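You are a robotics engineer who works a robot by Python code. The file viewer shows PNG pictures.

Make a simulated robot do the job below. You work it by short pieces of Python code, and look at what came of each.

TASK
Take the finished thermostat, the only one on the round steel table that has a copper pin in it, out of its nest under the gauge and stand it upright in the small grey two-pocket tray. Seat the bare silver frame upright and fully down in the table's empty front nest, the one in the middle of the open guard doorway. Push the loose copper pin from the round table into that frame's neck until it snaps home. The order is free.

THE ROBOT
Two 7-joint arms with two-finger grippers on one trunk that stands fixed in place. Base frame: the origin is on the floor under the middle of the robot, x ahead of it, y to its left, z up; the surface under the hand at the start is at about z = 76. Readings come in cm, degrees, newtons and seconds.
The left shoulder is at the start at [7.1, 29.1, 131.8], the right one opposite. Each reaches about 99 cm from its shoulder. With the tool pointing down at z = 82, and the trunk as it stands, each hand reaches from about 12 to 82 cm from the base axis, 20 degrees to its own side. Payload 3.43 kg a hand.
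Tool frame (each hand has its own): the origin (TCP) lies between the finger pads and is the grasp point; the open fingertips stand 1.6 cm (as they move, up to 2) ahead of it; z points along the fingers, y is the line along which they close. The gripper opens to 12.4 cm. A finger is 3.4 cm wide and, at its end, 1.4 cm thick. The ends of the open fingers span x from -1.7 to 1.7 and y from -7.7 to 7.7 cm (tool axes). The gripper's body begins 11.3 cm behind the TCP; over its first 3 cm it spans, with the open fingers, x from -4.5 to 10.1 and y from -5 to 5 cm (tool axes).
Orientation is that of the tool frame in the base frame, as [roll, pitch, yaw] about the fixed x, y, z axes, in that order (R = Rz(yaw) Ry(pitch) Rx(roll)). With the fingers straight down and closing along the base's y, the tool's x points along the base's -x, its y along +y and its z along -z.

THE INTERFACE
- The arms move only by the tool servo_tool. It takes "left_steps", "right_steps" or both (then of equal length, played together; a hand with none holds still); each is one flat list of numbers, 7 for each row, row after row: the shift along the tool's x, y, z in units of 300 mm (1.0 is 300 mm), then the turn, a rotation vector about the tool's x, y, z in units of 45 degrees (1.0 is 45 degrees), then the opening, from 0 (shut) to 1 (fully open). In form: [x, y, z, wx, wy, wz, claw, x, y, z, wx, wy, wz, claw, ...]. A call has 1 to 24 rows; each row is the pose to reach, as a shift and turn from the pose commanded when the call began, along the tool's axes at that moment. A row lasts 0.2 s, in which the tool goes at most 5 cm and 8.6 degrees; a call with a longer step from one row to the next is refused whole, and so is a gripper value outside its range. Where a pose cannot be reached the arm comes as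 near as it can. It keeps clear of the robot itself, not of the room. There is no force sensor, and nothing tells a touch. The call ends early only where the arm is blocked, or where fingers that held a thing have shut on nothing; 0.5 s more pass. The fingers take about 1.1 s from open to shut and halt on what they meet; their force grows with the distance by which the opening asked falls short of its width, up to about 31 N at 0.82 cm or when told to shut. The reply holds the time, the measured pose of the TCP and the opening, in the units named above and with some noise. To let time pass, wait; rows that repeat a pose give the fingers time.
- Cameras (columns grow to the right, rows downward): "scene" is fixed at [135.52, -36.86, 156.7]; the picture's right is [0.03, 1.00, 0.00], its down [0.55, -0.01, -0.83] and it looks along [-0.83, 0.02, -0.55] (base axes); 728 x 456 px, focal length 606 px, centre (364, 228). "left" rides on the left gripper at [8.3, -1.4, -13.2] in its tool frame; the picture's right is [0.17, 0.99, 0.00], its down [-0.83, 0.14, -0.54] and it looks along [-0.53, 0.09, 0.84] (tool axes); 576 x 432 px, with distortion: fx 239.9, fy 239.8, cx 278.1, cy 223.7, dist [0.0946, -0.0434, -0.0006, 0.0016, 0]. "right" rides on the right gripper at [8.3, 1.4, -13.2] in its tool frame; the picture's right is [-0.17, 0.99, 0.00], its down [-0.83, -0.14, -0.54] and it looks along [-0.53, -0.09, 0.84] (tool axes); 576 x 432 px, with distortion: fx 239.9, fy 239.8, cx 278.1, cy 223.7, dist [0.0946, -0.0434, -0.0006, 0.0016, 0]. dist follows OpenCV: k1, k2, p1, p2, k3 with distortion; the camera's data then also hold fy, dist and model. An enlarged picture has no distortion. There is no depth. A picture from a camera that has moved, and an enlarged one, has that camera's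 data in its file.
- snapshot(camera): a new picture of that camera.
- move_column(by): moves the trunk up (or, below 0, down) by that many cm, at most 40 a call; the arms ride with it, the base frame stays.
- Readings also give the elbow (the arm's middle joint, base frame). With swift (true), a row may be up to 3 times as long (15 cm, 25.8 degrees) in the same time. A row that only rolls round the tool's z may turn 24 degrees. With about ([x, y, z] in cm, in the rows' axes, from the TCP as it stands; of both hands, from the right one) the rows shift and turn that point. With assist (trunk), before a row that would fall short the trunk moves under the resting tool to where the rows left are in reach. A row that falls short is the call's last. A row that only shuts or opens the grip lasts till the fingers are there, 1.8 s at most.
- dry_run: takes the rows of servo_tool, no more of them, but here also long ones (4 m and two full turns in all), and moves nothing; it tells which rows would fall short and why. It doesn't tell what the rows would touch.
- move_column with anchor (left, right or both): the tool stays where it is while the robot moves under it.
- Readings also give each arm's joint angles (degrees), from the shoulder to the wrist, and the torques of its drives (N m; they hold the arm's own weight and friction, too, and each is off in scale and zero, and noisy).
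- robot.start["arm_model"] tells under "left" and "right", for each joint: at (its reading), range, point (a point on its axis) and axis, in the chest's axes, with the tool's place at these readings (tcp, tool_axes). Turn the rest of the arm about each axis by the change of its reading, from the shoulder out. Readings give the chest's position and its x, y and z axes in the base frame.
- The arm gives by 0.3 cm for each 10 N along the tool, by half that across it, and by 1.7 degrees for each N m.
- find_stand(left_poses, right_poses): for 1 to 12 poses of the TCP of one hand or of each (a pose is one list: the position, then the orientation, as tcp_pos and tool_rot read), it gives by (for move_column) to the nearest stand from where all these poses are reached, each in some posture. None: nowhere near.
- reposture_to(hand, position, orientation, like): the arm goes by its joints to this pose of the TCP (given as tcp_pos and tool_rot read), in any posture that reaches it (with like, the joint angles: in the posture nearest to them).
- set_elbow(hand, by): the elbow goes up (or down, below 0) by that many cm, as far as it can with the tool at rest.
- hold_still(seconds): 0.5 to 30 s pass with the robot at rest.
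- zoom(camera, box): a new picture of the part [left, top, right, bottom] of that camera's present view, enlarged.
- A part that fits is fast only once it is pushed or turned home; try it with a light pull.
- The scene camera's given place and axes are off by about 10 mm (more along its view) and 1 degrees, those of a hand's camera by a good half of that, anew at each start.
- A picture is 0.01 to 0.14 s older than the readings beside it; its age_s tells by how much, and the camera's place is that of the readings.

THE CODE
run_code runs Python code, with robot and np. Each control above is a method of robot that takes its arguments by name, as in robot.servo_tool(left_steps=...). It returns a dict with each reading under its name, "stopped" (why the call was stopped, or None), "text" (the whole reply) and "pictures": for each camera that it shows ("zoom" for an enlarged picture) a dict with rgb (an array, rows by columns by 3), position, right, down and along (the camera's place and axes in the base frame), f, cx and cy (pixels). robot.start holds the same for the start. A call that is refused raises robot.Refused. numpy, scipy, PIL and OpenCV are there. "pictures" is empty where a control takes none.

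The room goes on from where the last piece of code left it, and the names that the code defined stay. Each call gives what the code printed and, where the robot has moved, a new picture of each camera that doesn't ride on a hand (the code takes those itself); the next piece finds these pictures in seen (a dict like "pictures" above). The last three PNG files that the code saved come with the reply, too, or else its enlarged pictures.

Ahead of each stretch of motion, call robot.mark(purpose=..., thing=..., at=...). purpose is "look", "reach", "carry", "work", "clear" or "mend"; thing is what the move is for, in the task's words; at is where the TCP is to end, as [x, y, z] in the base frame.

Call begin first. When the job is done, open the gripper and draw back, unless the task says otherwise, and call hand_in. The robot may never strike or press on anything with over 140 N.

Request:
begin()

```text
The code runs in /workdir/runs/start0.
time: 0.0
left_tcp_pos: [35.55, -1.2, 131.54]
left_tool_rot: [179.9, 0.0, 180.0]
left_width: 12.4
left_joint angles: [164.2, 2.9, -85.0, 102.8, -83.6, 48.7, -165.0]
left_joint torques: [16.1, 6.22, 6.36, -5.54, 0.07, 0.12, -0.01]
left_elbow: [32.43, 27.86, 160.9]
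right_tcp_pos: [45.58, -47.42, 130.16]
right_tool_rot: [-180.0, 0.0, -180.0]
right_width: 12.4
right_joint angles: [14.2, 141.8, 20.6, 103.1, -77.0, 49.2, 124.5]
right_joint torques: [14.67, 13.94, 6.24, -7.73, -0.25, -0.1, -0.14]
right_elbow: [16.01, -51.87, 161.67]
trunk travel left (down, up): [-47.2, 11.9]
chest position: [5.33, -0.11, 132.65]
chest axes: [[0.9016, 0.0, -0.4326], [0.0, 1.0, 0.0], [0.4326, 0.0, 0.9016]]
at 0 s; pictures: scene
```

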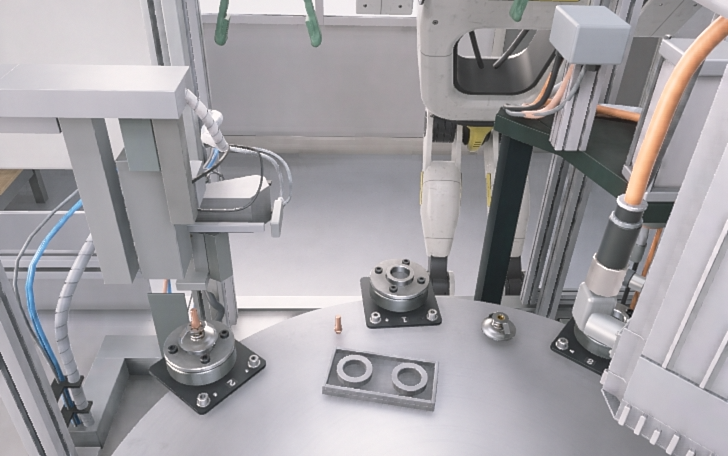

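```python
import json
print({k:v for k,v in robot.start.items() if k not in('pictures','text')})
for k,p in robot.start['pictures'].items(): print(k,{a:b for a,b in p.items() if a!='rgb'})
from PIL import Image
def save(p,name): Image.fromarray(np.asarray(p['rgb']).astype(np.uint8)).save(name)
L=robot.snapshot(camera='left'); R=robot.snapshot(camera='right')
print(L['text']); print(L['pictures'].keys())
l0=L['pictures']['left']; r0=R['pictures']['right']
save(l0,'l0.png'); save(r0,'r0.png')
print({a:b for a,b in l0.items() if a!='rgb'})
print({a:b for a,b in r0.items() if a!='rgb'})
```

```text
{'stopped': None, 'time': 0.0, 'left_tcp_pos': [35.55, -1.2, 131.54], 'left_tool_rot': [179.9, 0.0, 180.0], 'left_width': 12.4, 'left_joint angles': [164.2, 2.9, -85.0, 102.8, -83.6, 48.7, -165.0], 'left_joint torques': [16.1, 6.22, 6.36, -5.54, 0.07, 0.12, -0.01], 'left_elbow': [32.43, 27.86, 160.9], 'right_tcp_pos': [45.58, -47.42, 130.16], 'right_tool_rot': [-180.0, 0.0, -180.0], 'right_width': 12.4, 'right_joint angles': [14.2, 141.8, 20.6, 103.1, -77.0, 49.2, 124.5], 'right_joint torques': [14.67, 13.94, 6.24, -7.73, -0.25, -0.1, -0.14], 'right_elbow': [16.01, -51.87, 161.67], 'trunk travel left (down, up)': [-47.2, 11.9], 'chest position': [5.33, -0.11, 132.65], 'chest axes': [[0.9016, 0.0, -0.4326], [0.0, 1.0, 0.0], [0.4326, 0.0, 0.9016]], 'arm_model': {'left': {'at': [164.2, 2.89, -85.04, 102.77, -83.65, 48.71, -164.99], 'range': [[-66.0, 170.0], [-23.0, 147.0], [-147.0, 147.0], [2.0, 144.0], [-84.0, 84.0], [-115.0, 115.0], [-172.0, 172.0]], 'point': [[2.0, 21.6, 0.0], [2.0, 29.1, 0.0], [5.14, 29.68, 11.09], [12.24, 27.84, 37.21], [9.52, 0.31, 36.36], [17.06, -1.25, 34.1], [19.44, -1.25, 29.14]], 'axis': [[0.0, -1.0, 0.0], [-0.9622, 0.0, 0.2722], [-0.2719, -0.0504, -0.961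], [0.9598, -0.0864, -0.267], [-0.2497, 0.1709, -0.9531], [0.2334, 0.9659, 0.112], [-0.4325, -0.0001, 0.9016]], 'slides': [False, False, False, False, False, False, False], 'tcp': [27.66, -1.25, 12.01], 'tool_axes': [[-0.9016, 0.0, -0.4325], [-0.0001, 1.0, 0.0], [0.4325, 0.0001, -0.9016]]}, 'right': {'at': [14.24, 141.8, 20.65, 103.14, -76.95, 49.18, 124.47], 'range': [[-66.0, 170.0], [-23.0, 147.0], [-147.0, 147.0], [2.0, 144.0], [-84.0, 84.0], [-115.0, 115.0], [-172.0, 172.0]], 'point': [[2.0, -21.61, 0.0], [2.0, -29.1, 0.0], [-0.23, -36.24, 8.79], [-2.7, -52.0, 30.73], [21.38, -42.45, 40.49], [26.75, -47.45, 37.25], [29.13, -47.45, 32.29]], 'axis': [[0.0, -1.0, 0.0], [-0.9693, 0.0, -0.2459], [-0.1933, -0.6183, 0.7618], [-0.4841, 0.7354, 0.4742], [0.0059, -0.5391, 0.8422], [0.7431, 0.5659, 0.3571], [0.433, 0.0002, -0.9014]], 'slides': [False, False, False, False, False, False, False], 'tcp': [37.36, -47.45, 15.16], 'tool_axes': [[-0.9014, 0.0001, -0.433], [0.0, 1.0, 0.0002], [0.433, 0.0002, -0.9014]]}}}
scene {'position': array([135.52, -36.86, 156.7 ]), 'right': array([0.026 , 0.9997, 0.    ]), 'down': array([ 0.552 , -0.0144, -0.8337]), 'along': array([-0.8335,  0.0217, -0.5522]), 'f': 606.5, 'cx': 364.0, 'cy': 228.0, 'age_s': 0.064}
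right {'position': array([ 37.32, -46.01, 143.35]), 'right': array([1.654e-01, 9.863e-01, 1.000e-04]), 'down': array([ 0.8307, -0.1394,  0.5389]), 'along': array([ 0.5315, -0.0892, -0.8424]), 'f': 239.9, 'cx': 278.1, 'cy': 223.7, 'fy': 239.8, 'dist': array([ 0.0946, -0.0434, -0.0006,  0.0016,  0.    ]), 'model': 'radial', 'age_s': 0.028}
left {'position': array([ 27.29,  -2.64, 144.66]), 'right': array([-0.1641,  0.9865, -0.0023]), 'down': array([0.8303, 0.1394, 0.5396]), 'along': array([ 0.5325,  0.0866, -0.8419]), 'f': 239.9, 'cx': 278.1, 'cy': 223.7, 'fy': 239.8, 'dist': array([ 0.0946, -0.0434, -0.0006,  0.0016,  0.    ]), 'model': 'radial', 'age_s': 0.044}
taken
dict_keys(['left'])
{'position': array([ 27.29,  -2.64, 144.66]), 'right': array([-0.1641,  0.9865, -0.0023]), 'down': array([0.8303, 0.1394, 0.5396]), 'along': array([ 0.5325,  0.0866, -0.8419]), 'f': 239.9, 'cx': 278.1, 'cy': 223.7, 'fy': 239.8, 'dist': array([ 0.0946, -0.0434, -0.0006,  0.0016,  0.    ]), 'model': 'radial', 'age_s': 0.044}
{'position': array([ 37.32, -46.01, 143.35]), 'right': array([1.654e-01, 9.863e-01, 1.000e-04]), 'down': array([ 0.8307, -0.1394,  0.5389]), 'along': array([ 0.5315, -0.0892, -0.8424]), 'f': 239.9, 'cx': 278.1, 'cy': 223.7, 'fy': 239.8, 'dist': array([ 0.0946, -0.0434, -0.0006,  0.0016,  0.    ]), 'model': 'radial', 'age_s': 0.028}
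at 0 s; pictures: l0.png, r0.png
```

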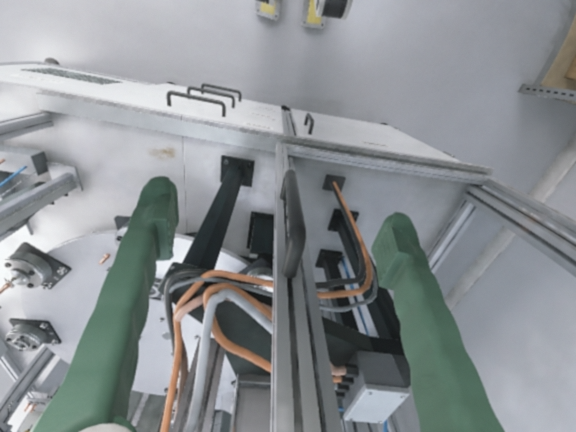

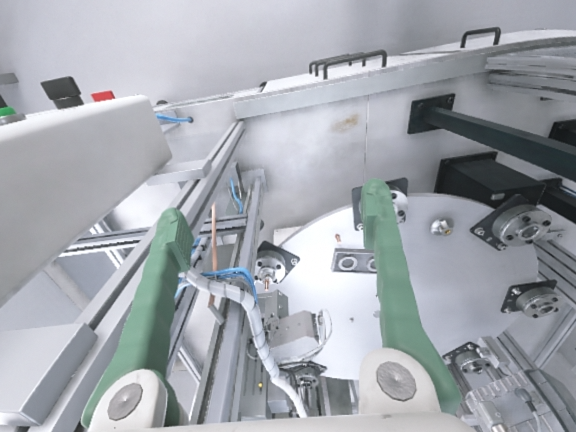

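```python
def zm(cam,box,name):
    r=robot.zoom(camera=cam,box=box); p=r['pictures']['zoom']; save(p,name); return p
zs1=zm('scene',[140,280,280,420],'zs1.png')
zs2=zm('scene',[310,240,450,345],'zs2.png')
zs3=zm('scene',[460,290,540,360],'zs3.png')
for p in (zs1,zs2,zs3): print(p['rgb'].shape,{a:b for a,b in p.items() if a!='rgb'})
```

```text
(456, 728, 3) {'position': array([135.52, -36.86, 156.7 ]), 'right': array([0.026 , 0.9997, 0.    ]), 'down': array([ 0.552 , -0.0144, -0.8337]), 'along': array([-0.8335,  0.0217, -0.5522]), 'f': 1975.3, 'cx': 865.6, 'cy': -169.4, 'age_s': 0.064}
(456, 728, 3) {'position': array([135.52, -36.86, 156.7 ]), 'right': array([0.026 , 0.9997, 0.    ]), 'down': array([ 0.552 , -0.0144, -0.8337]), 'along': array([-0.8335,  0.0217, -0.5522]), 'f': 2633.8, 'cx': 294.5, 'cy': -52.1, 'age_s': 0.064}
(456, 728, 3) {'position': array([135.52, -36.86, 156.7 ]), 'right': array([0.026 , 0.9997, 0.    ]), 'down': array([ 0.552 , -0.0144, -0.8337]), 'along': array([-0.8335,  0.0217, -0.5522]), 'f': 3950.7, 'cx': -521.9, 'cy': -403.9, 'age_s': 0.064}
at 0 s; pictures: zs1.png, zs2.png, zs3.png
```

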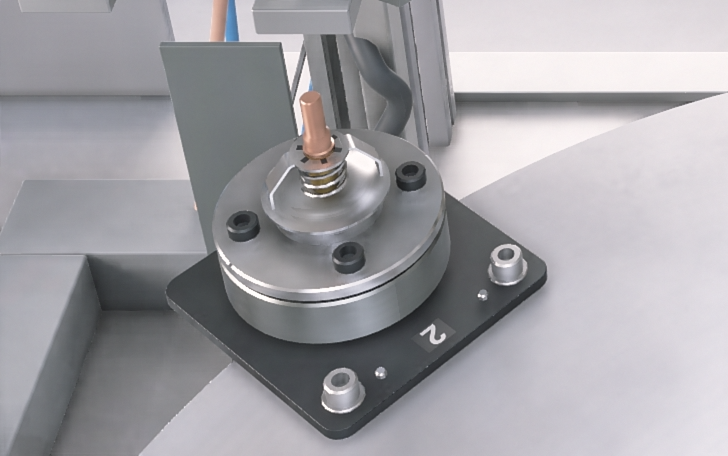

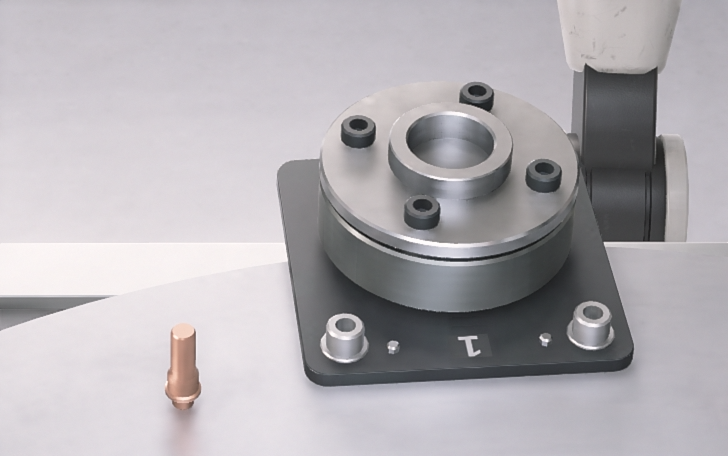

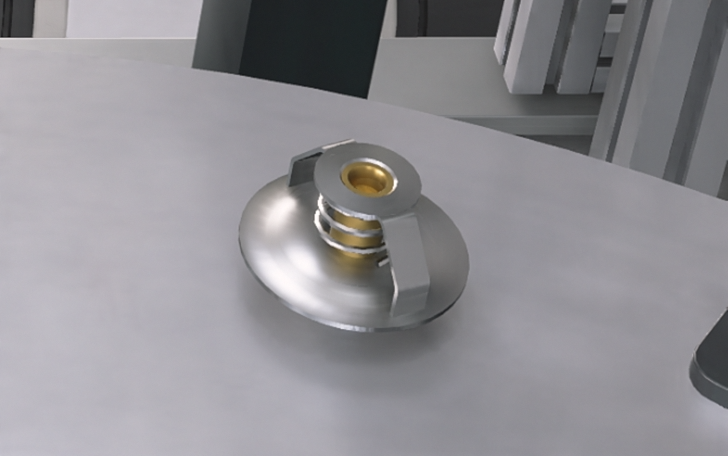

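```python
zr1=zm('right',[230,225,326,297],'zr1.png')
zr2=zm('right',[320,170,470,282],'zr2.png')
zs4=zm('scene',[310,330,450,420],'zs4.png')
for p in (zr1,zr2,zs4): print(p['rgb'].shape,{a:b for a,b in p.items() if a!='rgb'})
```

```text
(435, 576, 3) {'position': array([ 37.32, -46.01, 143.35]), 'right': array([1.654e-01, 9.863e-01, 1.000e-04]), 'down': array([ 0.8307, -0.1394,  0.5389]), 'along': array([ 0.5315, -0.0892, -0.8424]), 'f': 1444.2, 'cx': 288.8, 'cy': -5.3, 'age_s': 0.028}
(435, 576, 3) {'position': array([ 37.32, -46.01, 143.35]), 'right': array([1.654e-01, 9.863e-01, 1.000e-04]), 'down': array([ 0.8307, -0.1394,  0.5389]), 'along': array([ 0.5315, -0.0892, -0.8424]), 'f': 939.4, 'cx': -153.1, 'cy': 208.5, 'age_s': 0.028}
(456, 728, 3) {'position': array([135.52, -36.86, 156.7 ]), 'right': array([0.026 , 0.9997, 0.    ]), 'down': array([ 0.552 , -0.0144, -0.8337]), 'along': array([-0.8335,  0.0217, -0.5522]), 'f': 3072.7, 'cx': 282.9, 'cy': -516.8, 'age_s': 0.064}
at 0 s; pictures: zr1.png, zr2.png, zs4.png
```

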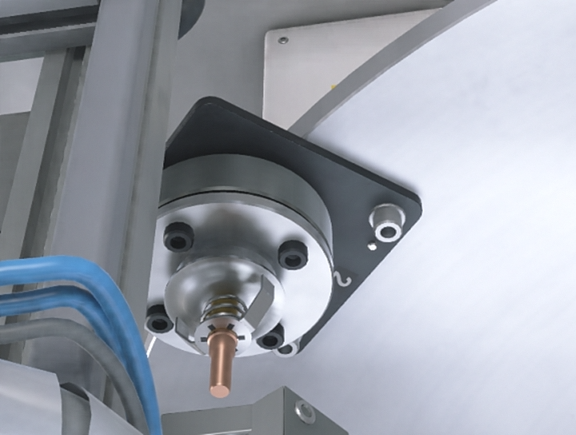

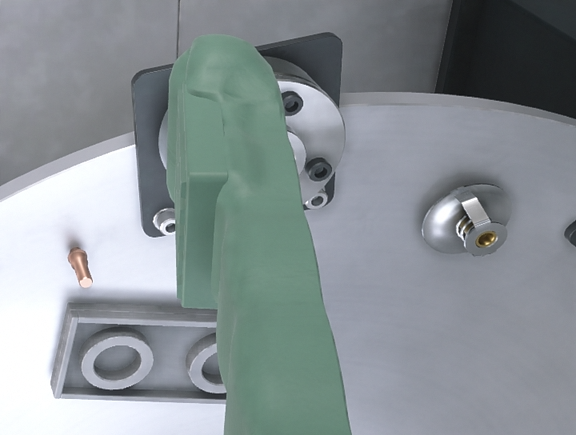

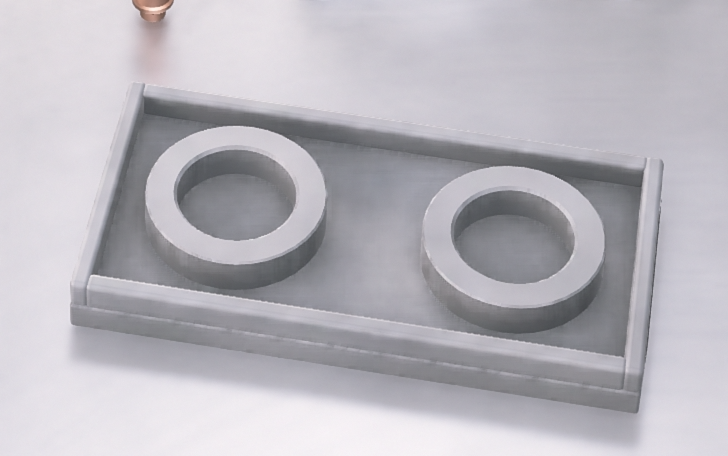

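```python
import cv2
from scipy.spatial.transform import Rotation as Rot
def ray(p,uv):
    u,v=uv
    if 'dist' in p:
        K=np.array([[p['f'],0,p['cx']],[0,p['fy'],p['cy']],[0,0,1]])
        x,y=cv2.undistortPoints(np.array([[[u,v]]],float),K,np.array(p['dist']))[0,0]
    else: x=(u-p['cx'])/p['f']; y=(v-p['cy'])/p['f']
    d=x*np.array(p['right'])+y*np.array(p['down'])+np.array(p['along'])
    return np.array(p['position'],float),d/np.linalg.norm(d)
def tri(*obs):
    A=np.zeros((3,3));b=np.zeros(3);rs=[ray(p,uv) for p,uv in obs]
    for o,d in rs:
        M=np.eye(3)-np.outer(d,d);A+=M;b+=M@o
    X=np.linalg.solve(A,b)
    return X,[round(float(np.linalg.norm(np.cross(X-o,d))),2) for o,d in rs]
def onz(p,uv,z):
    o,d=ray(p,uv); return o+d*(z-o[2])/d[2]
def proj(p,X):
    v=np.array(X,float)-p['position']; c=np.array([v@p['right'],v@p['down'],v@p['along']])
    x,y=c[0]/c[2],c[1]/c[2]
    if 'dist' in p:
        k1,k2,p1,p2,k3=p['dist'];r2=x*x+y*y;s=1+k1*r2+k2*r2*r2
        x,y=x*s+2*p1*x*y+p2*(r2+2*x*x),y*s+p1*(r2+2*y*y)+2*p2*x*y
    return np.array([p['f']*x+p['cx'],p['f']*y+p['cy']])
np.set_printoptions(precision=2,suppress=True)
print('th pin top',tri((zs1,(310,96)),(zr1,(219,391))))
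print('th collar',tri((zs1,(318,151)),(zr1,(223,337))))
print('loose pin top',tri((zs2,(183,331)),(zr2,(85,282))))
print('loose pin bottom',tri((zs2,(183,405)),(zr2,(75,252))))
print('frame top',tri((zs3,(368,178)),(zr2,(486,238))))
print('tray ring1',tri((zs4,(236,194)),(zr2,(117,362))))
print('nest2 bolt',tri((zs1,(507,254)),(zr1,(388,231))))
print('nest2 bolt',tri((zs1,(340,378)),(zr1,(286,348))))
print('nest1 bolt',tri((zs2,(345,325)),(zr2,(170,226))))
print('nest1 bolt',tri((zs2,(592,312)),(zr2,(317,201))))
print('nest1 black',tri((zs2,(544,167)),(zr2,(320,171))))
print('nest1 black',tri((zs2,(477,90)),(zr2,(292,103))))
for a,b in (((410,169),(293,260)),((349,251),(268,341)),((242,220),(157,324))): print('n2 black',tri((zs1,a),(zr1,b)))
```

```text
th pin top (array([ 77.6 , -55.99, 106.35]), [0.64, 0.64])
th collar (array([ 77.67, -56.03, 103.6 ]), [0.7, 0.7])
loose pin top (array([ 71.92, -38.34, 100.  ]), [0.44, 0.44])
loose pin bottom (array([ 72.02, -38.34,  96.9 ]), [0.51, 0.51])
frame top (array([ 72.52, -15.96,  99.9 ]), [0.29, 0.29])
tray ring1 (array([ 80.04, -36.19,  98.27]), [0.43, 0.43])
nest2 bolt (array([ 78.01, -49.26,  98.28]), [0.61, 0.61])
nest2 bolt (array([ 84.25, -54.68,  98.17]), [0.7, 0.7])
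nest1 bolt (array([ 69.92, -33.08,  98.4 ]), [0.42, 0.42])
nest1 bolt (array([ 69.5 , -24.91,  98.45]), [0.37, 0.37])
nest1 black (array([ 65.52, -26.3 , 101.43]), [0.31, 0.31])
nest1 black (array([ 61.23, -28.17, 101.53]), [0.37, 0.37])
n2 black (array([ 76.24, -53.02, 101.29]), [0.67, 0.67])
n2 black (array([ 80.61, -54.71, 101.16]), [0.6, 0.6])
n2 black (array([ 78.94, -59.1 , 101.19]), [0.7, 0.7])
at 0 s; pictures: none, as the robot has not moved
```

```python
zs5=zm('scene',[0,40,330,340],'zs5.png')
zr3=zm('right',[180,250,380,400],'zr3.png')
zr4=zm('right',[100,60,400,285],'zr4.png')
```

```text
at 0 s; pictures: zs5.png, zr3.png, zr4.png
```

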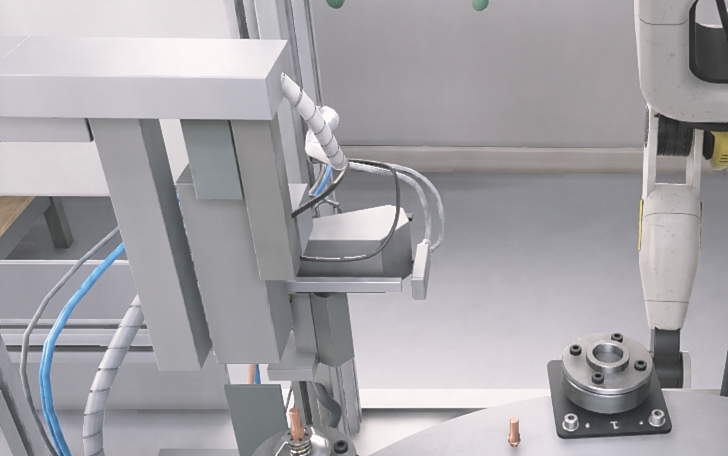

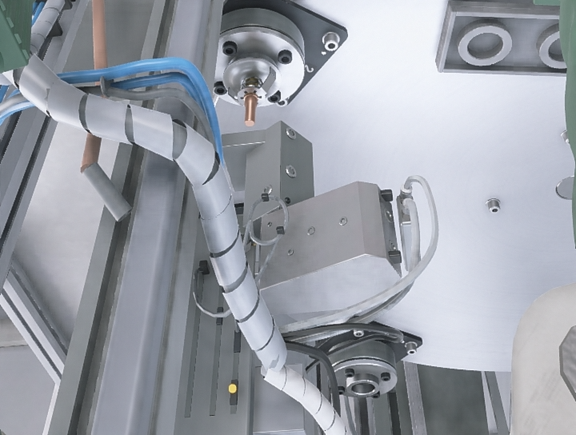

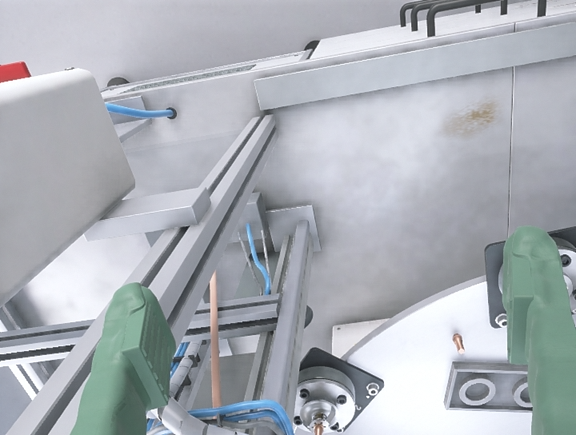

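```python
zs6=zm('scene',[140,160,310,330],'zs6.png')
zr5=zm('right',[235,280,345,362],'zr5.png')
zl1=zm('left',[0,200,200,350],'zl1.png')
```

```text
at 0 s; pictures: zs6.png, zr5.png, zl1.png
```

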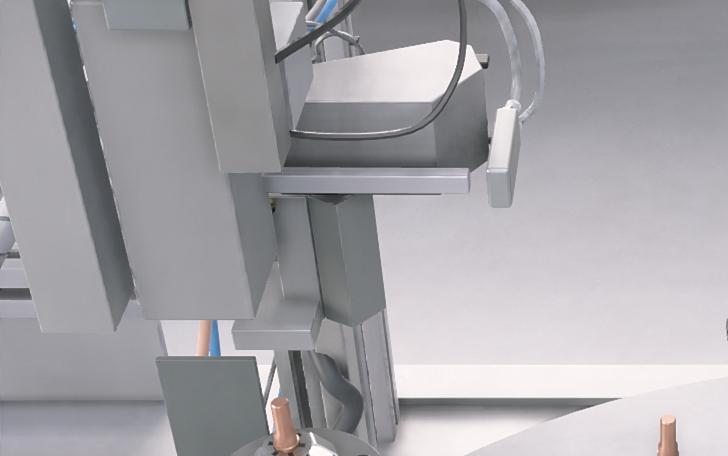

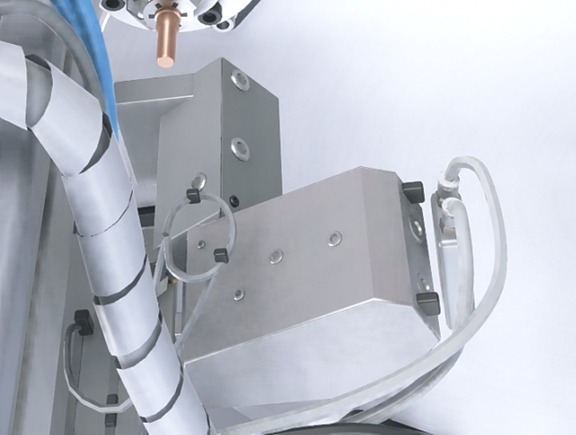

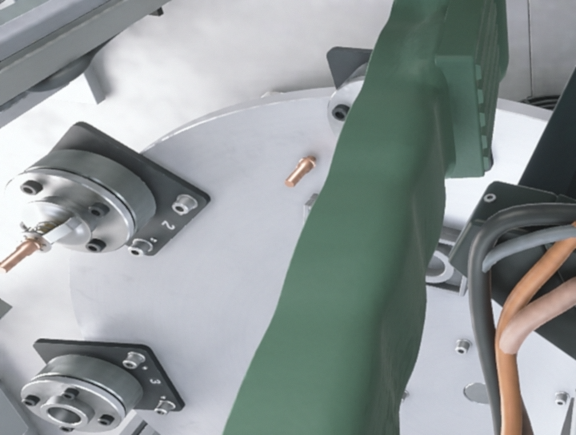

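```python
print('block corner A',tri((zs6,(386,307)),(zr5,(222,58))))
print('block corner B',tri((zs6,(353,326)),(zr5,(279,98))))
print('housing',tri((zs6,(447,41)),(zr5,(375,298))))
print('housing',tri((zs6,(434,102)),(zr5,(398,398))))
print('sensor top',tri((zs6,(512,104)),(zr5,(450,230))))
print('black tie',tri((zs6,(484,60)),(zr5,(427,303))))
print('pin 3 views',tri((zs2,(183,331)),(zr2,(85,282)),(zl1,(291,183))))
print('pin L R',tri((zr2,(85,282)),(zl1,(291,183))))
print('bolt L R',tri((zr1,(388,231)),(zl1,(181,208))))
s0=robot.start['pictures']['scene']
for y in (-47.42-6.9,-47.42+6.9): print(proj(s0,[45.58,y,130.16-1.6]))
print(proj(s0,[35.55,-1.2-6.9,131.54-1.6]))
print('wrap end',tri((zs5,(283,78)),(zr3,(340,432))))
print('wrap bend',tri((zs5,(338,163)),(zr3,(272,365))))
zs7=zm('scene',[180,0,340,100],'zs7.png')
zl2=zm('left',[0,40,330,288],'zl2.png')
zr6=zm('right',[330,10,576,300],'zr6.png')
```

```text
block corner A (array([ 74.21, -52.12, 109.35]), [0.26, 0.26])
block corner B (array([ 76.65, -51.69, 109.92]), [1.22, 1.22])
housing (array([ 71.24, -47.75, 121.85]), [0.37, 0.37])
housing (array([ 76.56, -47.61, 121.84]), [0.4, 0.4])
sensor top (array([ 72.24, -45.14, 119.18]), [0.2, 0.2])
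black tie (array([ 72.27, -46.17, 121.47]), [0.23, 0.23])
pin 3 views (array([ 72.53, -38.05, 100.21]), [0.74, 0.65, 0.83])
pin L R (array([ 72.73, -37.69,  99.96]), [0.63, 0.63])
bolt L R (array([ 78.29, -48.51,  98.9 ]), [0.73, 0.73])
[230.8   53.47]
[323.77  52.71]
[524.66  23.5 ]
wrap end (array([ 71.12, -51.95, 131.2 ]), [3.03, 3.03])
wrap bend (array([ 72.04, -51.92, 126.22]), [0.5, 0.5])
at 0 s; pictures: zs7.png, zl2.png, zr6.png
```

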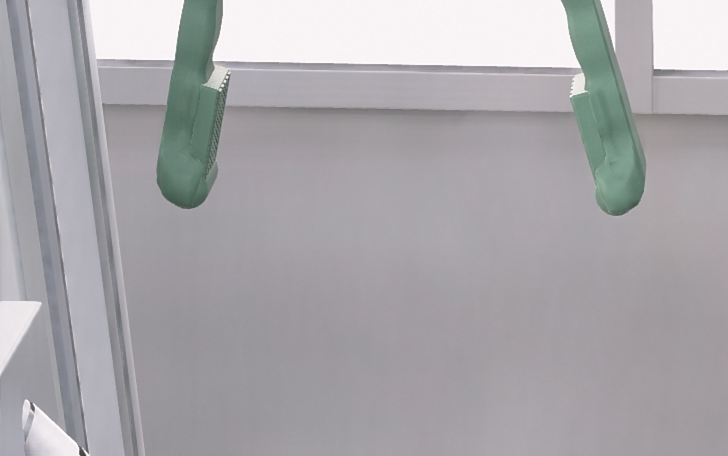

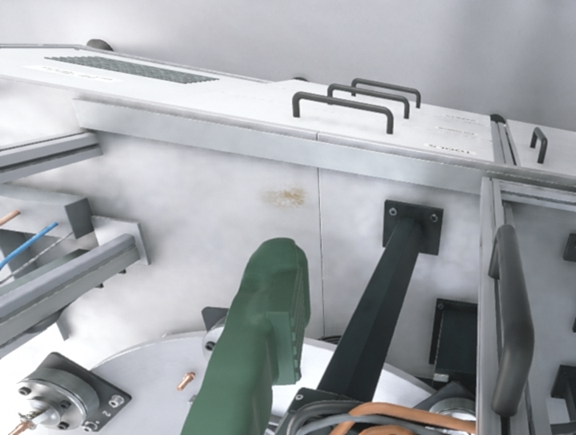

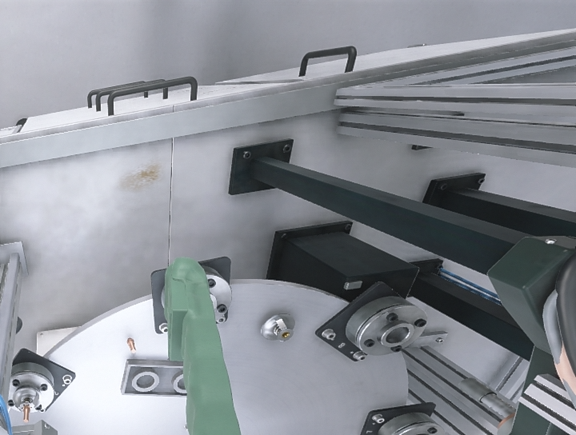

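```python
print('green post base',tri((zr6,(247,152)),(zl2,(394,211))), tri((zr6,(287,148)),(zl2,(433,218))))
print('deck edge', onz(zr6,(174,135),76), onz(zr6,(174,105),80))
print('left door post base', onz(zr6,(337,90),78), onz(zr6,(337,130),76), onz(zl2,(482,178),78))
print('right door post base', onz(zr4,(255,118),76), onz(zr4,(275,118),76), onz(zr4,(277,140),76))
print('gauge post base', onz(zr4,(308,222),77), onz(zr4,(290,232),77), onz(zr4,(312,245),77), onz(zl2,(133,236),77), onz(zl2,(140,255),77))
for uv in [(495,125),(500,107),(620,200),(560,152)]: print('platform',uv,[onz(s0,uv,z) for z in (115,120,125)])
for uv in [(487,272),(522,236),(520,330)]: print('platform r',uv,[onz(zr6,uv,z) for z in (115,120,125)])
zs8=zm('scene',[470,0,728,230],'zs8.png')
zr7=zm('right',[470,100,576,330],'zr7.png')
zl3=zm('left',[130,230,430,432],'zl3.png')
```

```text
green post base (array([ 51.16, -13.52,  77.72]), [0.34, 0.34]) (array([51.41, -7.21, 77.9 ]), [0.15, 0.15])
deck edge [ 46.47 -25.25  76.  ] [ 41.81 -26.6   80.  ]
left door post base [44.09 -1.35 78.  ] [50.21  1.54 76.  ] [44.03 -0.42 78.  ]
right door post base [ 47.39 -59.25  76.  ] [ 47.83 -56.62  76.  ] [ 50.62 -57.02  76.  ]
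gauge post base [ 62.52 -55.1   77.  ] [ 63.62 -58.07  77.  ] [ 66.23 -55.25  77.  ] [ 63.28 -56.48  77.  ] [ 66.72 -56.23  77.  ]
platform (495, 125) [array([ 41.92, -12.48, 115.  ]), array([ 53.15, -15.4 , 120.  ]), array([ 64.37, -18.33, 125.  ])]
platform (500, 107) [array([ 34.18,  -9.98, 115.  ]), array([ 46.33, -13.2 , 120.  ]), array([ 58.48, -16.43, 125.  ])]
platform (620, 200) [array([ 66.68,  -0.79, 115.  ]), array([ 74.94,  -5.12, 120.  ]), array([ 83.19,  -9.44, 125.  ])]
platform (560, 152) [array([ 52.23,  -4.58, 115.  ]), array([ 62.22,  -8.45, 120.  ]), array([ 72.2 , -12.32, 125.  ])]
platform r (487, 272) [array([ 56.38, -10.22, 115.  ]), array([ 53.02, -16.53, 120.  ]), array([ 49.66, -22.84, 125.  ])]
platform r (522, 236) [array([ 53.34,  -8.99, 115.  ]), array([ 50.52, -15.52, 120.  ]), array([ 47.69, -22.05, 125.  ])]
platform r (520, 330) [array([ 63.53,  -4.1 , 115.  ]), array([ 58.9 , -11.49, 120.  ]), array([ 54.28, -18.88, 125.  ])]
at 0 s; pictures: zs8.png, zr7.png, zl3.png
```

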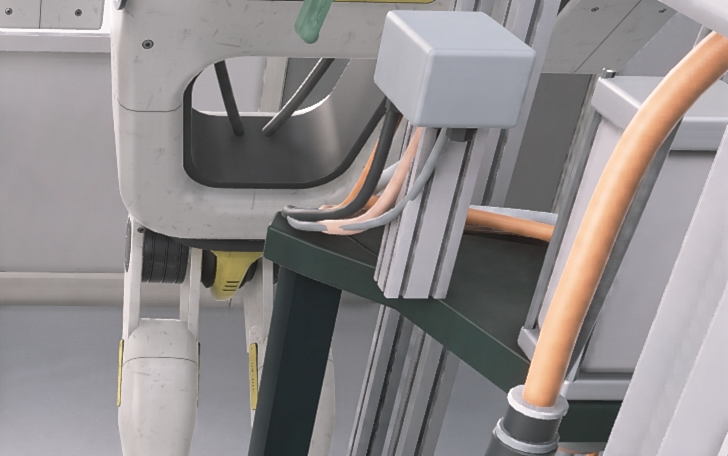

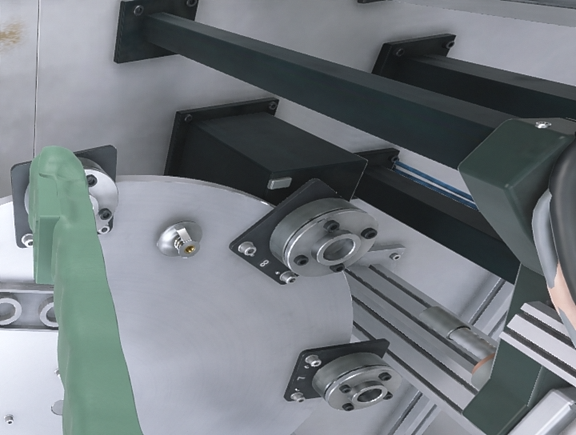

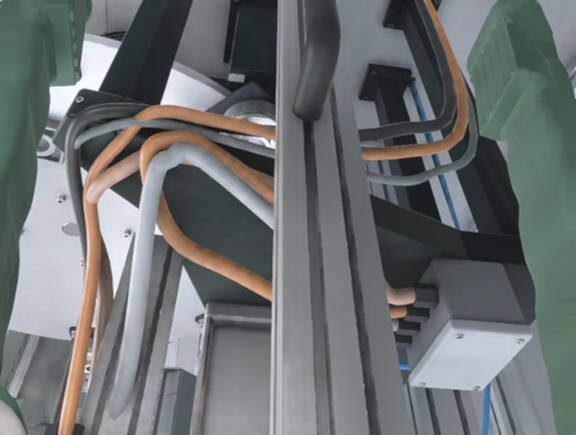

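```python
a=onz(zs3,(410,312),97.9); b=onz(zs3,(303,182),97.9); print(a,b,np.degrees(np.arctan2(*(a-b)[1::-1])),np.linalg.norm(a-b))
a=onz(zs3,(399,216),99.9); b=onz(zs3,(340,143),99.9); print(a,b,np.degrees(np.arctan2(*(a-b)[1::-1])),np.linalg.norm(a-b))
R0=Rot.from_euler('xyz',[180,0,180],degrees=True)
def ori(az,tilt=0):
    # tilt: fingers swung forward from straight down; az: heading
    return Rot.from_euler('z',az,degrees=True)*Rot.from_euler('y',-tilt,degrees=True)*R0
print(ori(0,60).as_matrix())
cmd={'p':np.array([45.58,-47.42,130.16]),'R':R0,'w':12.4}
from scipy.interpolate import PchipInterpolator
def plan(wps,vmax=3.2,wmax=6.0,nmin=2,smooth=0):
    # wps: list of (pos,R,width); returns list of poses, eased
    P=[cmd['p']]+[np.array(w[0],float) for w in wps]; Rs=[cmd['R']]+[w[1] for w in wps]; W=[cmd['w']]+[w[2] for w in wps]
    seg=[max(np.linalg.norm(P[i+1]-P[i])/vmax,np.degrees((Rs[i].inv()*Rs[i+1]).magnitude())/wmax,1e-3) for i in range(len(wps))]
    s=np.r_[0,np.cumsum(seg)]; T=s[-1]
    rv=np.array([(Rs[0].inv()*r).as_rotvec() for r in Rs])
    f=PchipInterpolator(s,np.c_[np.array(P),rv,W])
    n=max(nmin,int(np.ceil(T+min(2,T)))); 
    t=np.linspace(0,n,n*50+1); ra=min(2,n/2); v=np.minimum(1,np.minimum(t,n-t)/ra); c=np.r_[0,np.cumsum((v[1:]+v[:-1])/2)]; c=c/c[-1]*T
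    out=[]
    for k in range(1,n+1):
        q=f(c[k*50]); out.append((q[:3],Rs[0]*Rot.from_rotvec(q[3:6]),float(q[6])))
    return out
def rows(poses):
    o=[]
    for p,Rr,w in poses:
        o+=list(cmd['R'].inv().apply(p-cmd['p'])/30)+list(np.degrees((cmd['R'].inv()*Rr).as_rotvec())/45)+[float(np.clip(w/12.4,0,1))]
    return [float(x) for x in o]
last={}
def show(r): print('t',r['time'],'stop',r['stopped'],'pos',r['right_tcp_pos'],'rot',r['right_tool_rot'],'w',r['right_width'],'\n  q',r['right_joint angles'],'tau',r['right_joint torques'],'elbow',r['right_elbow'],'chest',r.get('chest position'))
def run(poses,**kw):
    global last
    for i in range(0,len(poses),24):
        ch=poses[i:i+24]
        r=robot.servo_tool(right_steps=rows(ch),**kw); last=r
        cmd.update(p=np.array(ch[-1][0],float),R=ch[-1][1],w=ch[-1][2]); show(r)
        if r['stopped']: print(r['text']); break
    return r
def dry(poses):
    r=robot.dry_run(right_steps=rows(poses)); print(r['text']); return r
r=dry(plan([([72.5,-16,108],ori(18),5)])+[(np.array([72.5,-16,100]),ori(18),5)])
print(r.keys())
```

```text
[ 74.71 -15.55  97.9 ] [ 70.6 -17.   97.9] 19.424481653656677 4.358091553288003
[ 73.91 -15.86  99.9 ] [ 71.59 -16.63  99.9 ] 18.189665306411236 2.4445565508034455
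[[-0.5  -0.    0.87]
 [ 0.    1.    0.  ]
 [-0.87  0.   -0.5 ]]
right hand would fall short: row 9, 10, 11, 12, 13, 14, 15, 16, 17, 18 (row 9: joint 2, 5 at its end (1 is at the shoulder); short by 2.2 cm and 1.0 degrees; another posture of the arm reaches the last pose; with assist the robot looks for a place from which the rows are in reach)
dict_keys(['stopped', 'text', 'right hand would fall short', 'pictures'])
at 0 s; pictures: scene
```

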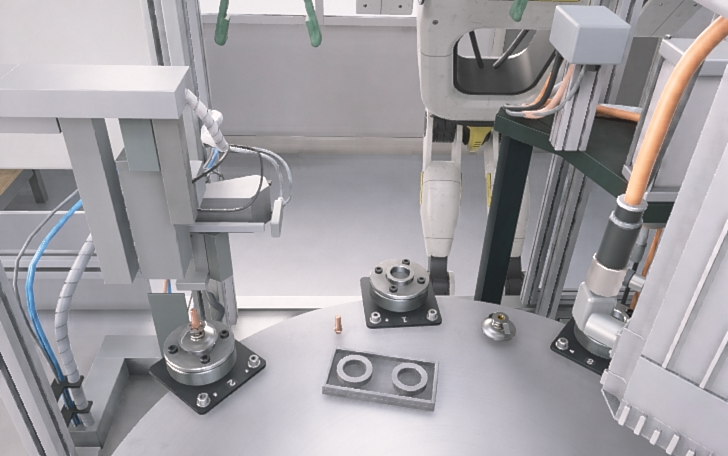

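```python
am=robot.start['arm_model']['right']
AT=np.array(am['at']);RG=np.array(am['range']);PT=np.array(am['point']);AX=np.array(am['axis']);AX/=np.linalg.norm(AX,axis=1)[:,None]
CP=np.array(robot.start['chest position']);CA=np.array(robot.start['chest axes']).T
TA=np.array(am['tool_axes']).T
def rod(a,t):
    K=np.array([[0,-a[2],a[1]],[a[2],0,-a[0]],[-a[1],a[0],0]]);return np.eye(3)+np.sin(t)*K+(1-np.cos(t))*K@K
def fk(q,cp=None,ca=None):
    cp=CP if cp is None else cp; ca=CA if ca is None else ca
    Rm=ca.copy();t=cp.copy();pts=[];axs=[]
    for i in range(7):
        pts.append(Rm@PT[i]+t);axs.append(Rm@AX[i])
        Ri=rod(AX[i],np.radians(q[i]-AT[i])); t=t+Rm@(PT[i]-Ri@PT[i]); Rm=Rm@Ri
    return Rm@np.array(am['tcp'])+t,Rm@TA,np.array(pts),np.array(axs)
p,Rm,pts,axs=fk(AT);print(p,Rm,pts,axs,sep='\n')
from scipy.optimize import least_squares
def ik(P,Rr,q0,cp=None,ca=None,wreg=1e-3):
    Rt=Rr.as_matrix()
    def f(q):
        p,Rm,_,_=fk(q,cp,ca); return np.r_[p-P,30*Rot.from_matrix(Rm@Rt.T).as_rotvec(),wreg*(q-q0)]
    s=least_squares(f,np.clip(q0,RG[:,0]+.1,RG[:,1]-.1),bounds=(RG[:,0],RG[:,1]),max_nfev=60)
    return s.x,np.linalg.norm(s.fun[:6])
rng=np.random.default_rng(0)
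def sols(P,Rr,n=25,**k):
    o=[]
    for i in range(n):
        q,e=ik(np.array(P,float),Rr,rng.uniform(RG[:,0],RG[:,1]),wreg=1e-5,**k)
        if e<0.1:o.append(q)
    for q in sorted(o,key=lambda q:(q[5]>0,q[4])): print(q.round(0),'elbow',fk(q,**k)[2][3].round(0))
print('frame');sols([72.5,-16,100],ori(18))
print('therm');sols([77.6,-56,103.5],ori(-35,60))
```

```text
[ 45.57 -47.56 130.16]
[[-1.  0.  0.]
 [ 0.  1.  0.]
 [-0.  0. -1.]]
[[  7.13 -21.72 131.78]
 [  7.13 -29.21 131.78]
 [  8.93 -36.35 140.67]
 [ 16.19 -52.11 161.52]
 [ 42.12 -42.56 159.91]
 [ 45.56 -47.56 154.66]
 [ 45.56 -47.56 149.16]]
[[ 0.   -1.    0.  ]
 [-0.98  0.    0.2 ]
 [ 0.16 -0.62  0.77]
 [-0.23  0.74  0.64]
 [ 0.37 -0.54  0.76]
 [ 0.82  0.57  0.  ]
 [ 0.    0.   -1.  ]]
frame
[ 120.   -4. -113.   26.  -84.   22.  103.] elbow [ 45. -24. 134.]
[ 128.   -2. -133.   44.  -65.   39.  122.] elbow [ 45. -26. 138.]
[ 131.   -2. -143.   50.  -54.   44.  132.] elbow [ 45. -26. 140.]
[ 129.  -21.  140.   45.   64.   40. -137.] elbow [ 43. -18. 138.]
therm
[-57. 131.  60.  86. -41. -50. 151.] elbow [ 34. -57. 134.]
[-66. 127.  75.  86. -41. -54. 142.] elbow [ 33. -58. 130.]
[106.  54. -93.  86. -40. -56. 134.] elbow [ 32. -59. 127.]
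[-50. 135.  46.  86. -40. -45. 161.] elbow [ 36. -55. 137.]
[-48. 137.  42.  86. -40. -44. 164.] elbow [ 36. -54. 138.]
[ 91.  55. -71.  87. -36. -61. 119.] elbow [ 30. -59. 122.]
[ 90.  55. -69.  87. -36. -62. 117.] elbow [ 30. -59. 122.]
[ 78.  53. -53.  88. -29. -65. 103.] elbow [ 29. -58. 118.]
[ 76.  52. -49.  88. -27. -66.  99.] elbow [ 28. -58. 117.]
[ 72.  50. -44.  88. -23. -67.  92.] elbow [ 28. -57. 115.]
[ 65.  46. -34.  89. -13. -69.  76.] elbow [ 27. -56. 112.]
[ 62.  43. -29.  89.  -5. -69.  64.] elbow [ 27. -54. 110.]
[ 59.  38. -24.  89.   4. -69.  51.] elbow [ 27. -52. 107.]
[ 118.  -23.  116.   89.   10.  -25. -109.] elbow [ 44. -17. 132.]
[ 57.  14.  -1.  87.  37. -61.  -7.] elbow [ 29. -39. 102.]
[ 72. -15.  40.  87.  38. -41. -56.] elbow [ 36. -21. 108.]
at 0 s; pictures: none, as the robot has not moved
```

```python
def ikf(P,Rt,q0,cp=None,ca=None,lo=None,hi=None,it=60):
    lo=RG[:,0] if lo is None else lo; hi=RG[:,1] if hi is None else hi
    q=np.clip(np.array(q0,float),lo,hi)
    for k in range(it):
        p,Rm,pts,axs=fk(q,cp,ca)
        e=np.r_[P-p,30*cv2.Rodrigues(Rt@Rm.T)[0].ravel()]
        if np.linalg.norm(e)<0.02:break
        J=np.r_[np.cross(axs,p-pts).T,30*axs.T]
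        free=np.ones(7,bool)
        for _ in range(3):
            Jf=J*free; dq=np.degrees(Jf.T@np.linalg.solve(Jf@Jf.T+2*np.eye(6),e))
            bad=((q<=lo+1e-6)&(dq<0))|((q>=hi-1e-6)&(dq>0))
            if not bad.any():break
            free&=~bad
        m=np.abs(dq).max()
        if m>15:dq*=15/m
        q=np.clip(q+dq,lo,hi)
    return q,np.linalg.norm(e)
lo=RG[:,0]+2;hi=RG[:,1]-2;lo[1]=95; lo[6]=-400;hi[6]=400
for name,P in (('frame',[72.5,-16,99.8]),('nest',[64.3,-29.4,103.5]),('pin',[72,-38.3,99.8]),('tray',[80,-36.2,100])):
  for dz in (0,-10,-20):
    print(name,dz)
    for tilt in (0,15,30,45,60):
        s=''
        for az in (-20,0,20,35,50,70):
            q,e=ikf(np.array(P),ori(az,tilt).as_matrix(),[-50,140,40,80,-50,0,150],cp=CP+[0,0,dz],lo=lo,hi=hi)
            s+=f' {az}:{e:4.1f}(q7 {q[6]:4.0f})'
        print('  tilt',tilt,s)
```

```text
frame 0
  tilt 0  -20:13.2(q7  162) 0:13.2(q7  142) 20:13.2(q7  122) 35:13.2(q7  107) 50:13.2(q7   92) 70:12.3(q7   71)
  tilt 15  -20:11.9(q7  167) 0: 8.8(q7  143) 20: 7.5(q7  123) 35: 6.9(q7  107) 50: 6.8(q7   91) 70: 7.3(q7   70)
  tilt 30  -20:11.5(q7  174) 0: 6.1(q7  145) 20: 3.2(q7  124) 35: 1.9(q7  107) 50: 1.6(q7   91) 70: 2.8(q7   69)
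  tilt 45  -20: 9.6(q7  165) 0: 4.3(q7  144) 20: 0.0(q7  124) 35: 0.0(q7  113) 50: 0.0(q7  101) 70: 0.0(q7   78)
  tilt 60  -20:10.0(q7  156) 0: 3.6(q7  133) 20: 0.0(q7  114) 35: 0.0(q7  103) 50: 0.0(q7   94) 70: 0.0(q7   86)
frame -10
  tilt 0  -20:12.7(q7  163) 0:12.7(q7  143) 20:12.7(q7  123) 35:12.7(q7  108) 50:12.7(q7   93) 70:12.7(q7   73)
  tilt 15  -20:10.9(q7  166) 0: 9.3(q7  145) 20: 8.2(q7  123) 35: 7.9(q7  109) 50: 8.6(q7   95) 70: 8.8(q7   67)
  tilt 30  -20: 9.8(q7  169) 0: 6.8(q7  150) 20: 4.3(q7  129) 35: 2.5(q7  112) 50: 2.0(q7   90) 70: 3.3(q7   73)
  tilt 45  -20: 9.5(q7  173) 0: 4.9(q7  154) 20: 0.0(q7  133) 35: 0.0(q7  121) 50: 0.0(q7  106) 70: 0.0(q7   87)
  tilt 60  -20:10.2(q7  177) 0: 2.3(q7  146) 20: 0.0(q7  129) 35: 0.0(q7  110) 50: 0.0(q7   99) 70: 0.0(q7   89)
frame -20
  tilt 0  -20:13.6(q7  165) 0:13.6(q7  145) 20:13.6(q7  125) 35:13.6(q7  110) 50:13.6(q7   95) 70:13.6(q7   75)
  tilt 15  -20:11.7(q7  168) 0:10.0(q7  147) 20: 8.8(q7  126) 35: 8.3(q7  110) 50: 8.2(q7   93) 70: 8.7(q7   72)
  tilt 30  -20:10.4(q7  171) 0: 7.0(q7  150) 20: 5.0(q7  131) 35: 3.5(q7  114) 50: 2.8(q7   92) 70: 3.9(q7   74)
  tilt 45  -20: 9.8(q7  173) 0: 4.9(q7  153) 20: 0.0(q7  136) 35: 0.0(q7  126) 50: 0.0(q7  110) 70: 0.0(q7   90)
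  tilt 60  -20:10.4(q7  167) 0: 3.8(q7  157) 20: 0.0(q7  138) 35: 0.0(q7  118) 50: 0.0(q7  105) 70: 0.0(q7   93)
nest 0
  tilt 0  -20: 2.2(q7  159) 0: 2.2(q7  139) 20: 2.2(q7  119) 35: 2.2(q7  104) 50: 2.2(q7   89) 70: 2.2(q7   69)
  tilt 15  -20: 0.0(q7  169) 0: 0.0(q7  153) 20: 0.0(q7  133) 35: 0.0(q7  118) 50: 0.0(q7  102) 70: 0.0(q7   78)
  tilt 30  -20: 0.0(q7  182) 0: 0.0(q7  160) 20: 0.0(q7  133) 35: 0.0(q7  114) 50: 0.0(q7   98) 70: 0.0(q7   79)
  tilt 45  -20: 0.8(q7  192) 0: 0.0(q7  160) 20: 0.0(q7  122) 35: 0.0(q7  104) 50: 0.0(q7   91) 70: 0.0(q7   76)
  tilt 60  -20: 3.0(q7  198) 0: 0.0(q7  140) 20: 0.0(q7   99) 35: 0.0(q7   90) 50: 0.0(q7   84) 70: 0.0(q7   77)
nest -10
  tilt 0  -20: 3.3(q7  160) 0: 3.3(q7  140) 20: 3.3(q7  120) 35: 3.3(q7  105) 50: 3.3(q7   90) 70: 3.3(q7   70)
  tilt 15  -20: 0.9(q7  169) 0: 0.0(q7  151) 20: 0.0(q7  132) 35: 0.0(q7  117) 50: 0.0(q7  101) 70: 0.0(q7   76)
  tilt 30  -20: 0.1(q7  182) 0: 0.0(q7  161) 20: 0.0(q7  135) 35: 0.0(q7  118) 50: 0.0(q7  101) 70: 0.0(q7   80)
  tilt 45  -20: 1.0(q7  193) 0: 0.0(q7  165) 20: 0.0(q7  131) 35: 0.0(q7  112) 50: 0.0(q7   96) 70: 0.0(q7   80)
  tilt 60  -20: 3.3(q7  200) 0: 0.0(q7  163) 20: 0.0(q7  114) 35: 0.0(q7   99) 50: 0.0(q7   90) 70: 0.0(q7   80)
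nest -20
  tilt 0  -20: 5.4(q7  159) 0: 5.4(q7  139) 20: 5.4(q7  119) 35: 5.4(q7  104) 50: 5.4(q7   89) 70: 5.4(q7   69)
  tilt 15  -20: 2.6(q7  167) 0: 0.8(q7  145) 20: 0.0(q7  125) 35: 0.0(q7  109) 50: 0.0(q7   92) 70: 0.2(q7   64)
  tilt 30  -20: 1.1(q7  177) 0: 0.0(q7  159) 20: 0.0(q7  135) 35: 0.0(q7  118) 50: 0.0(q7  102) 70: 0.0(q7   80)
  tilt 45  -20: 1.2(q7  188) 0: 0.0(q7  165) 20: 0.0(q7  136) 35: 0.0(q7  117) 50: 0.0(q7  101) 70: 0.0(q7   82)
  tilt 60  -20: 2.9(q7  197) 0: 0.0(q7  169) 20: 0.0(q7  128) 35: 0.0(q7  109) 50: 0.0(q7   97) 70: 0.0(q7   85)
pin 0
  tilt 0  -20: 3.7(q7  136) 0: 3.7(q7  116) 20: 3.7(q7   96) 35: 3.7(q7   81) 50: 3.7(q7   66) 70: 3.7(q7   46)
  tilt 15  -20: 0.0(q7  147) 0: 0.0(q7  134) 20: 0.0(q7  116) 35: 0.0(q7  100) 50: 0.0(q7   81) 70: 0.4(q7   41)
  tilt 30  -20: 0.0(q7  165) 0: 0.0(q7  141) 20: 0.0(q7  118) 35: 0.0(q7  103) 50: 0.0(q7   89) 70: 0.0(q7   72)
  tilt 45  -20: 0.0(q7  171) 0: 0.0(q7  136) 20: 0.0(q7  111) 35: 0.0(q7   98) 50: 0.0(q7   87) 70: 0.0(q7   75)
  tilt 60  -20: 0.0(q7  173) 0: 0.0(q7  120) 20: 0.0(q7  100) 35: 0.0(q7   92) 50: 0.0(q7   88) 70: 0.0(q7   83)
pin -10
  tilt 0  -20: 4.4(q7  140) 0: 4.4(q7  120) 20: 4.4(q7  100) 35: 4.4(q7   85) 50: 4.4(q7   70) 70: 4.4(q7   50)
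  tilt 15  -20: 0.2(q7  146) 0: 0.0(q7  131) 20: 0.0(q7  113) 35: 0.0(q7   97) 50: 0.0(q7   75) 70: 0.9(q7   41)
  tilt 30  -20: 0.0(q7  165) 0: 0.0(q7  142) 20: 0.0(q7  119) 35: 0.0(q7  104) 50: 0.0(q7   89) 70: 0.0(q7   71)
  tilt 45  -20: 0.0(q7  173) 0: 0.0(q7  141) 20: 0.0(q7  115) 35: 0.0(q7  100) 50: 0.0(q7   88) 70: 0.0(q7   74)
  tilt 60  -20: 0.0(q7  179) 0: 0.0(q7  129) 20: 0.0(q7  104) 35: 0.0(q7   95) 50: 0.0(q7   88) 70: 0.0(q7   81)
pin -20
  tilt 0  -20: 6.3(q7  142) 0: 6.3(q7  122) 20: 6.3(q7  102) 35: 6.3(q7   87) 50: 6.3(q7   72) 70: 6.3(q7   52)
  tilt 15  -20: 2.0(q7  146) 0: 0.7(q7  123) 20: 0.2(q7  100) 35: 0.4(q7   82) 50: 1.0(q7   65) 70: 2.5(q7   44)
  tilt 30  -20: 0.0(q7  161) 0: 0.0(q7  141) 20: 0.0(q7  119) 35: 0.0(q7  103) 50: 0.0(q7   88) 70: 0.0(q7   69)
  tilt 45  -20: 0.0(q7  171) 0: 0.0(q7  144) 20: 0.0(q7  119) 35: 0.0(q7  103) 50: 0.0(q7   90) 70: 0.0(q7   74)
  tilt 60  -20: 0.0(q7  180) 0: 0.0(q7  138) 20: 0.0(q7  111) 35: 0.0(q7   99) 50: 0.0(q7   90) 70: 0.0(q7   81)
tray 0
  tilt 0  -20: 9.7(q7  133) 0:10.0(q7  112) 20: 9.7(q7   93) 35: 9.7(q7   78) 50: 9.7(q7   63) 70: 9.7(q7   43)
  tilt 15  -20: 5.7(q7  134) 0: 4.4(q7  113) 20: 3.7(q7   94) 35: 5.9(q7   79) 50: 5.0(q7   58) 70: 7.1(q7   48)
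  tilt 30  -20: 1.9(q7  143) 0: 0.0(q7  128) 20: 0.0(q7  114) 35: 0.0(q7   99) 50: 0.4(q7   67) 70: 4.1(q7   63)
  tilt 45  -20: 0.0(q7  150) 0: 0.0(q7  138) 20: 0.0(q7  115) 35: 0.0(q7  103) 50: 0.0(q7   93) 70: 1.1(q7   71)
  tilt 60  -20: 0.0(q7  152) 0: 0.0(q7  129) 20: 0.0(q7  108) 35: 0.0(q7  100) 50: 0.0(q7   95) 70: 3.4(q7   93)
tray -10
  tilt 0  -20: 9.8(q7  136) 0: 9.8(q7  116) 20: 9.8(q7   96) 35: 9.8(q7   81) 50: 9.8(q7   66) 70: 9.8(q7   46)
  tilt 15  -20: 5.6(q7  137) 0: 4.6(q7  114) 20: 4.6(q7  100) 35: 4.9(q7   81) 50: 5.3(q7   62) 70: 7.2(q7   46)
  tilt 30  -20: 2.5(q7  141) 0: 0.0(q7  129) 20: 0.0(q7  115) 35: 0.0(q7   99) 50: 0.5(q7   68) 70: 4.1(q7   63)
  tilt 45  -20: 0.0(q7  155) 0: 0.0(q7  140) 20: 0.0(q7  117) 35: 0.0(q7  104) 50: 0.0(q7   92) 70: 0.5(q7   76)
  tilt 60  -20: 0.0(q7  162) 0: 0.0(q7  133) 20: 0.0(q7  110) 35: 0.0(q7  101) 50: 0.0(q7   94) 70: 0.0(q7   87)
tray -20
  tilt 0  -20:11.2(q7  138) 0:11.2(q7  118) 20:11.2(q7   98) 35:11.2(q7   83) 50:11.2(q7   68) 70:11.2(q7   48)
  tilt 15  -20: 6.9(q7  140) 0: 5.8(q7  117) 20: 5.4(q7   95) 35: 5.7(q7   79) 50: 6.4(q7   63) 70: 7.8(q7   43)
  tilt 30  -20: 3.1(q7  143) 0: 0.6(q7  120) 20: 0.0(q7  105) 35: 0.3(q7   81) 50: 1.7(q7   70) 70: 5.2(q7   66)
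  tilt 45  -20: 0.1(q7  149) 0: 0.0(q7  141) 20: 0.0(q7  119) 35: 0.0(q7  105) 50: 0.0(q7   92) 70: 0.9(q7   82)
  tilt 60  -20: 0.0(q7  164) 0: 0.0(q7  138) 20: 0.0(q7  114) 35: 0.0(q7  103) 50: 0.0(q7   95) 70: 0.0(q7   87)
at 0 s; pictures: none, as the robot has not moved
```

```python
for az,t in ((20,45),(25,45),(28,42)):
    r=dry(plan([([70,-17.2,106],ori(az,t),5)])+[(np.array([72.5,-16,99.8]),ori(az,t),5),(np.array([72.5,-16,107]),ori(az,t),5),(np.array([64.3,-29.4,107]),ori(az-5,t),5),(np.array([64.3,-29.4,103]),ori(az-5,t),5)])
print(len(plan([([70,-17.2,106],ori(25,45),5)])))
```

```text
every row is in reach
every row is in reach
every row is in reach
17
at 0 s; pictures: scene
```

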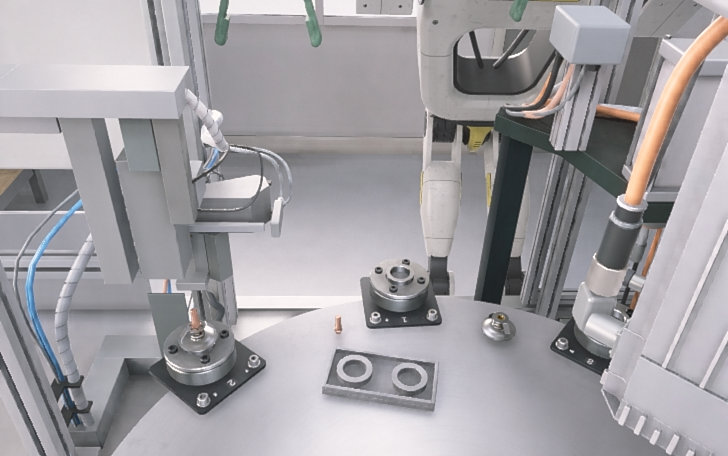

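```python
robot.mark(purpose='reach',thing='bare silver frame',at=[72.5,-16,99.8])
r=run(plan([([59,-30.8,116.7],ori(13.75,24.75),8.3)]))
def snap(cam,name):
    p=robot.snapshot(camera=cam)['pictures'][cam]; save(p,name); return p
r1=snap('right','r1.png'); l1=snap('left','l1.png')
pose1=dict(cmd); read1=r
```

```text
t 2.5 stop None pos [59.04, -30.83, 116.76] rot [-180.0, 24.7, -166.0] w 8.45 
  q [-12.8, 137.2, 43.9, 118.1, -52.3, 7.8, 146.8] tau [19.46, 8.81, 7.71, -5.34, 0.5, -0.49, -0.11] elbow [27.14, -53.86, 153.82] chest [5.31, -0.13, 132.68]
at 2 s; pictures: scene, r1.png, l1.png
```

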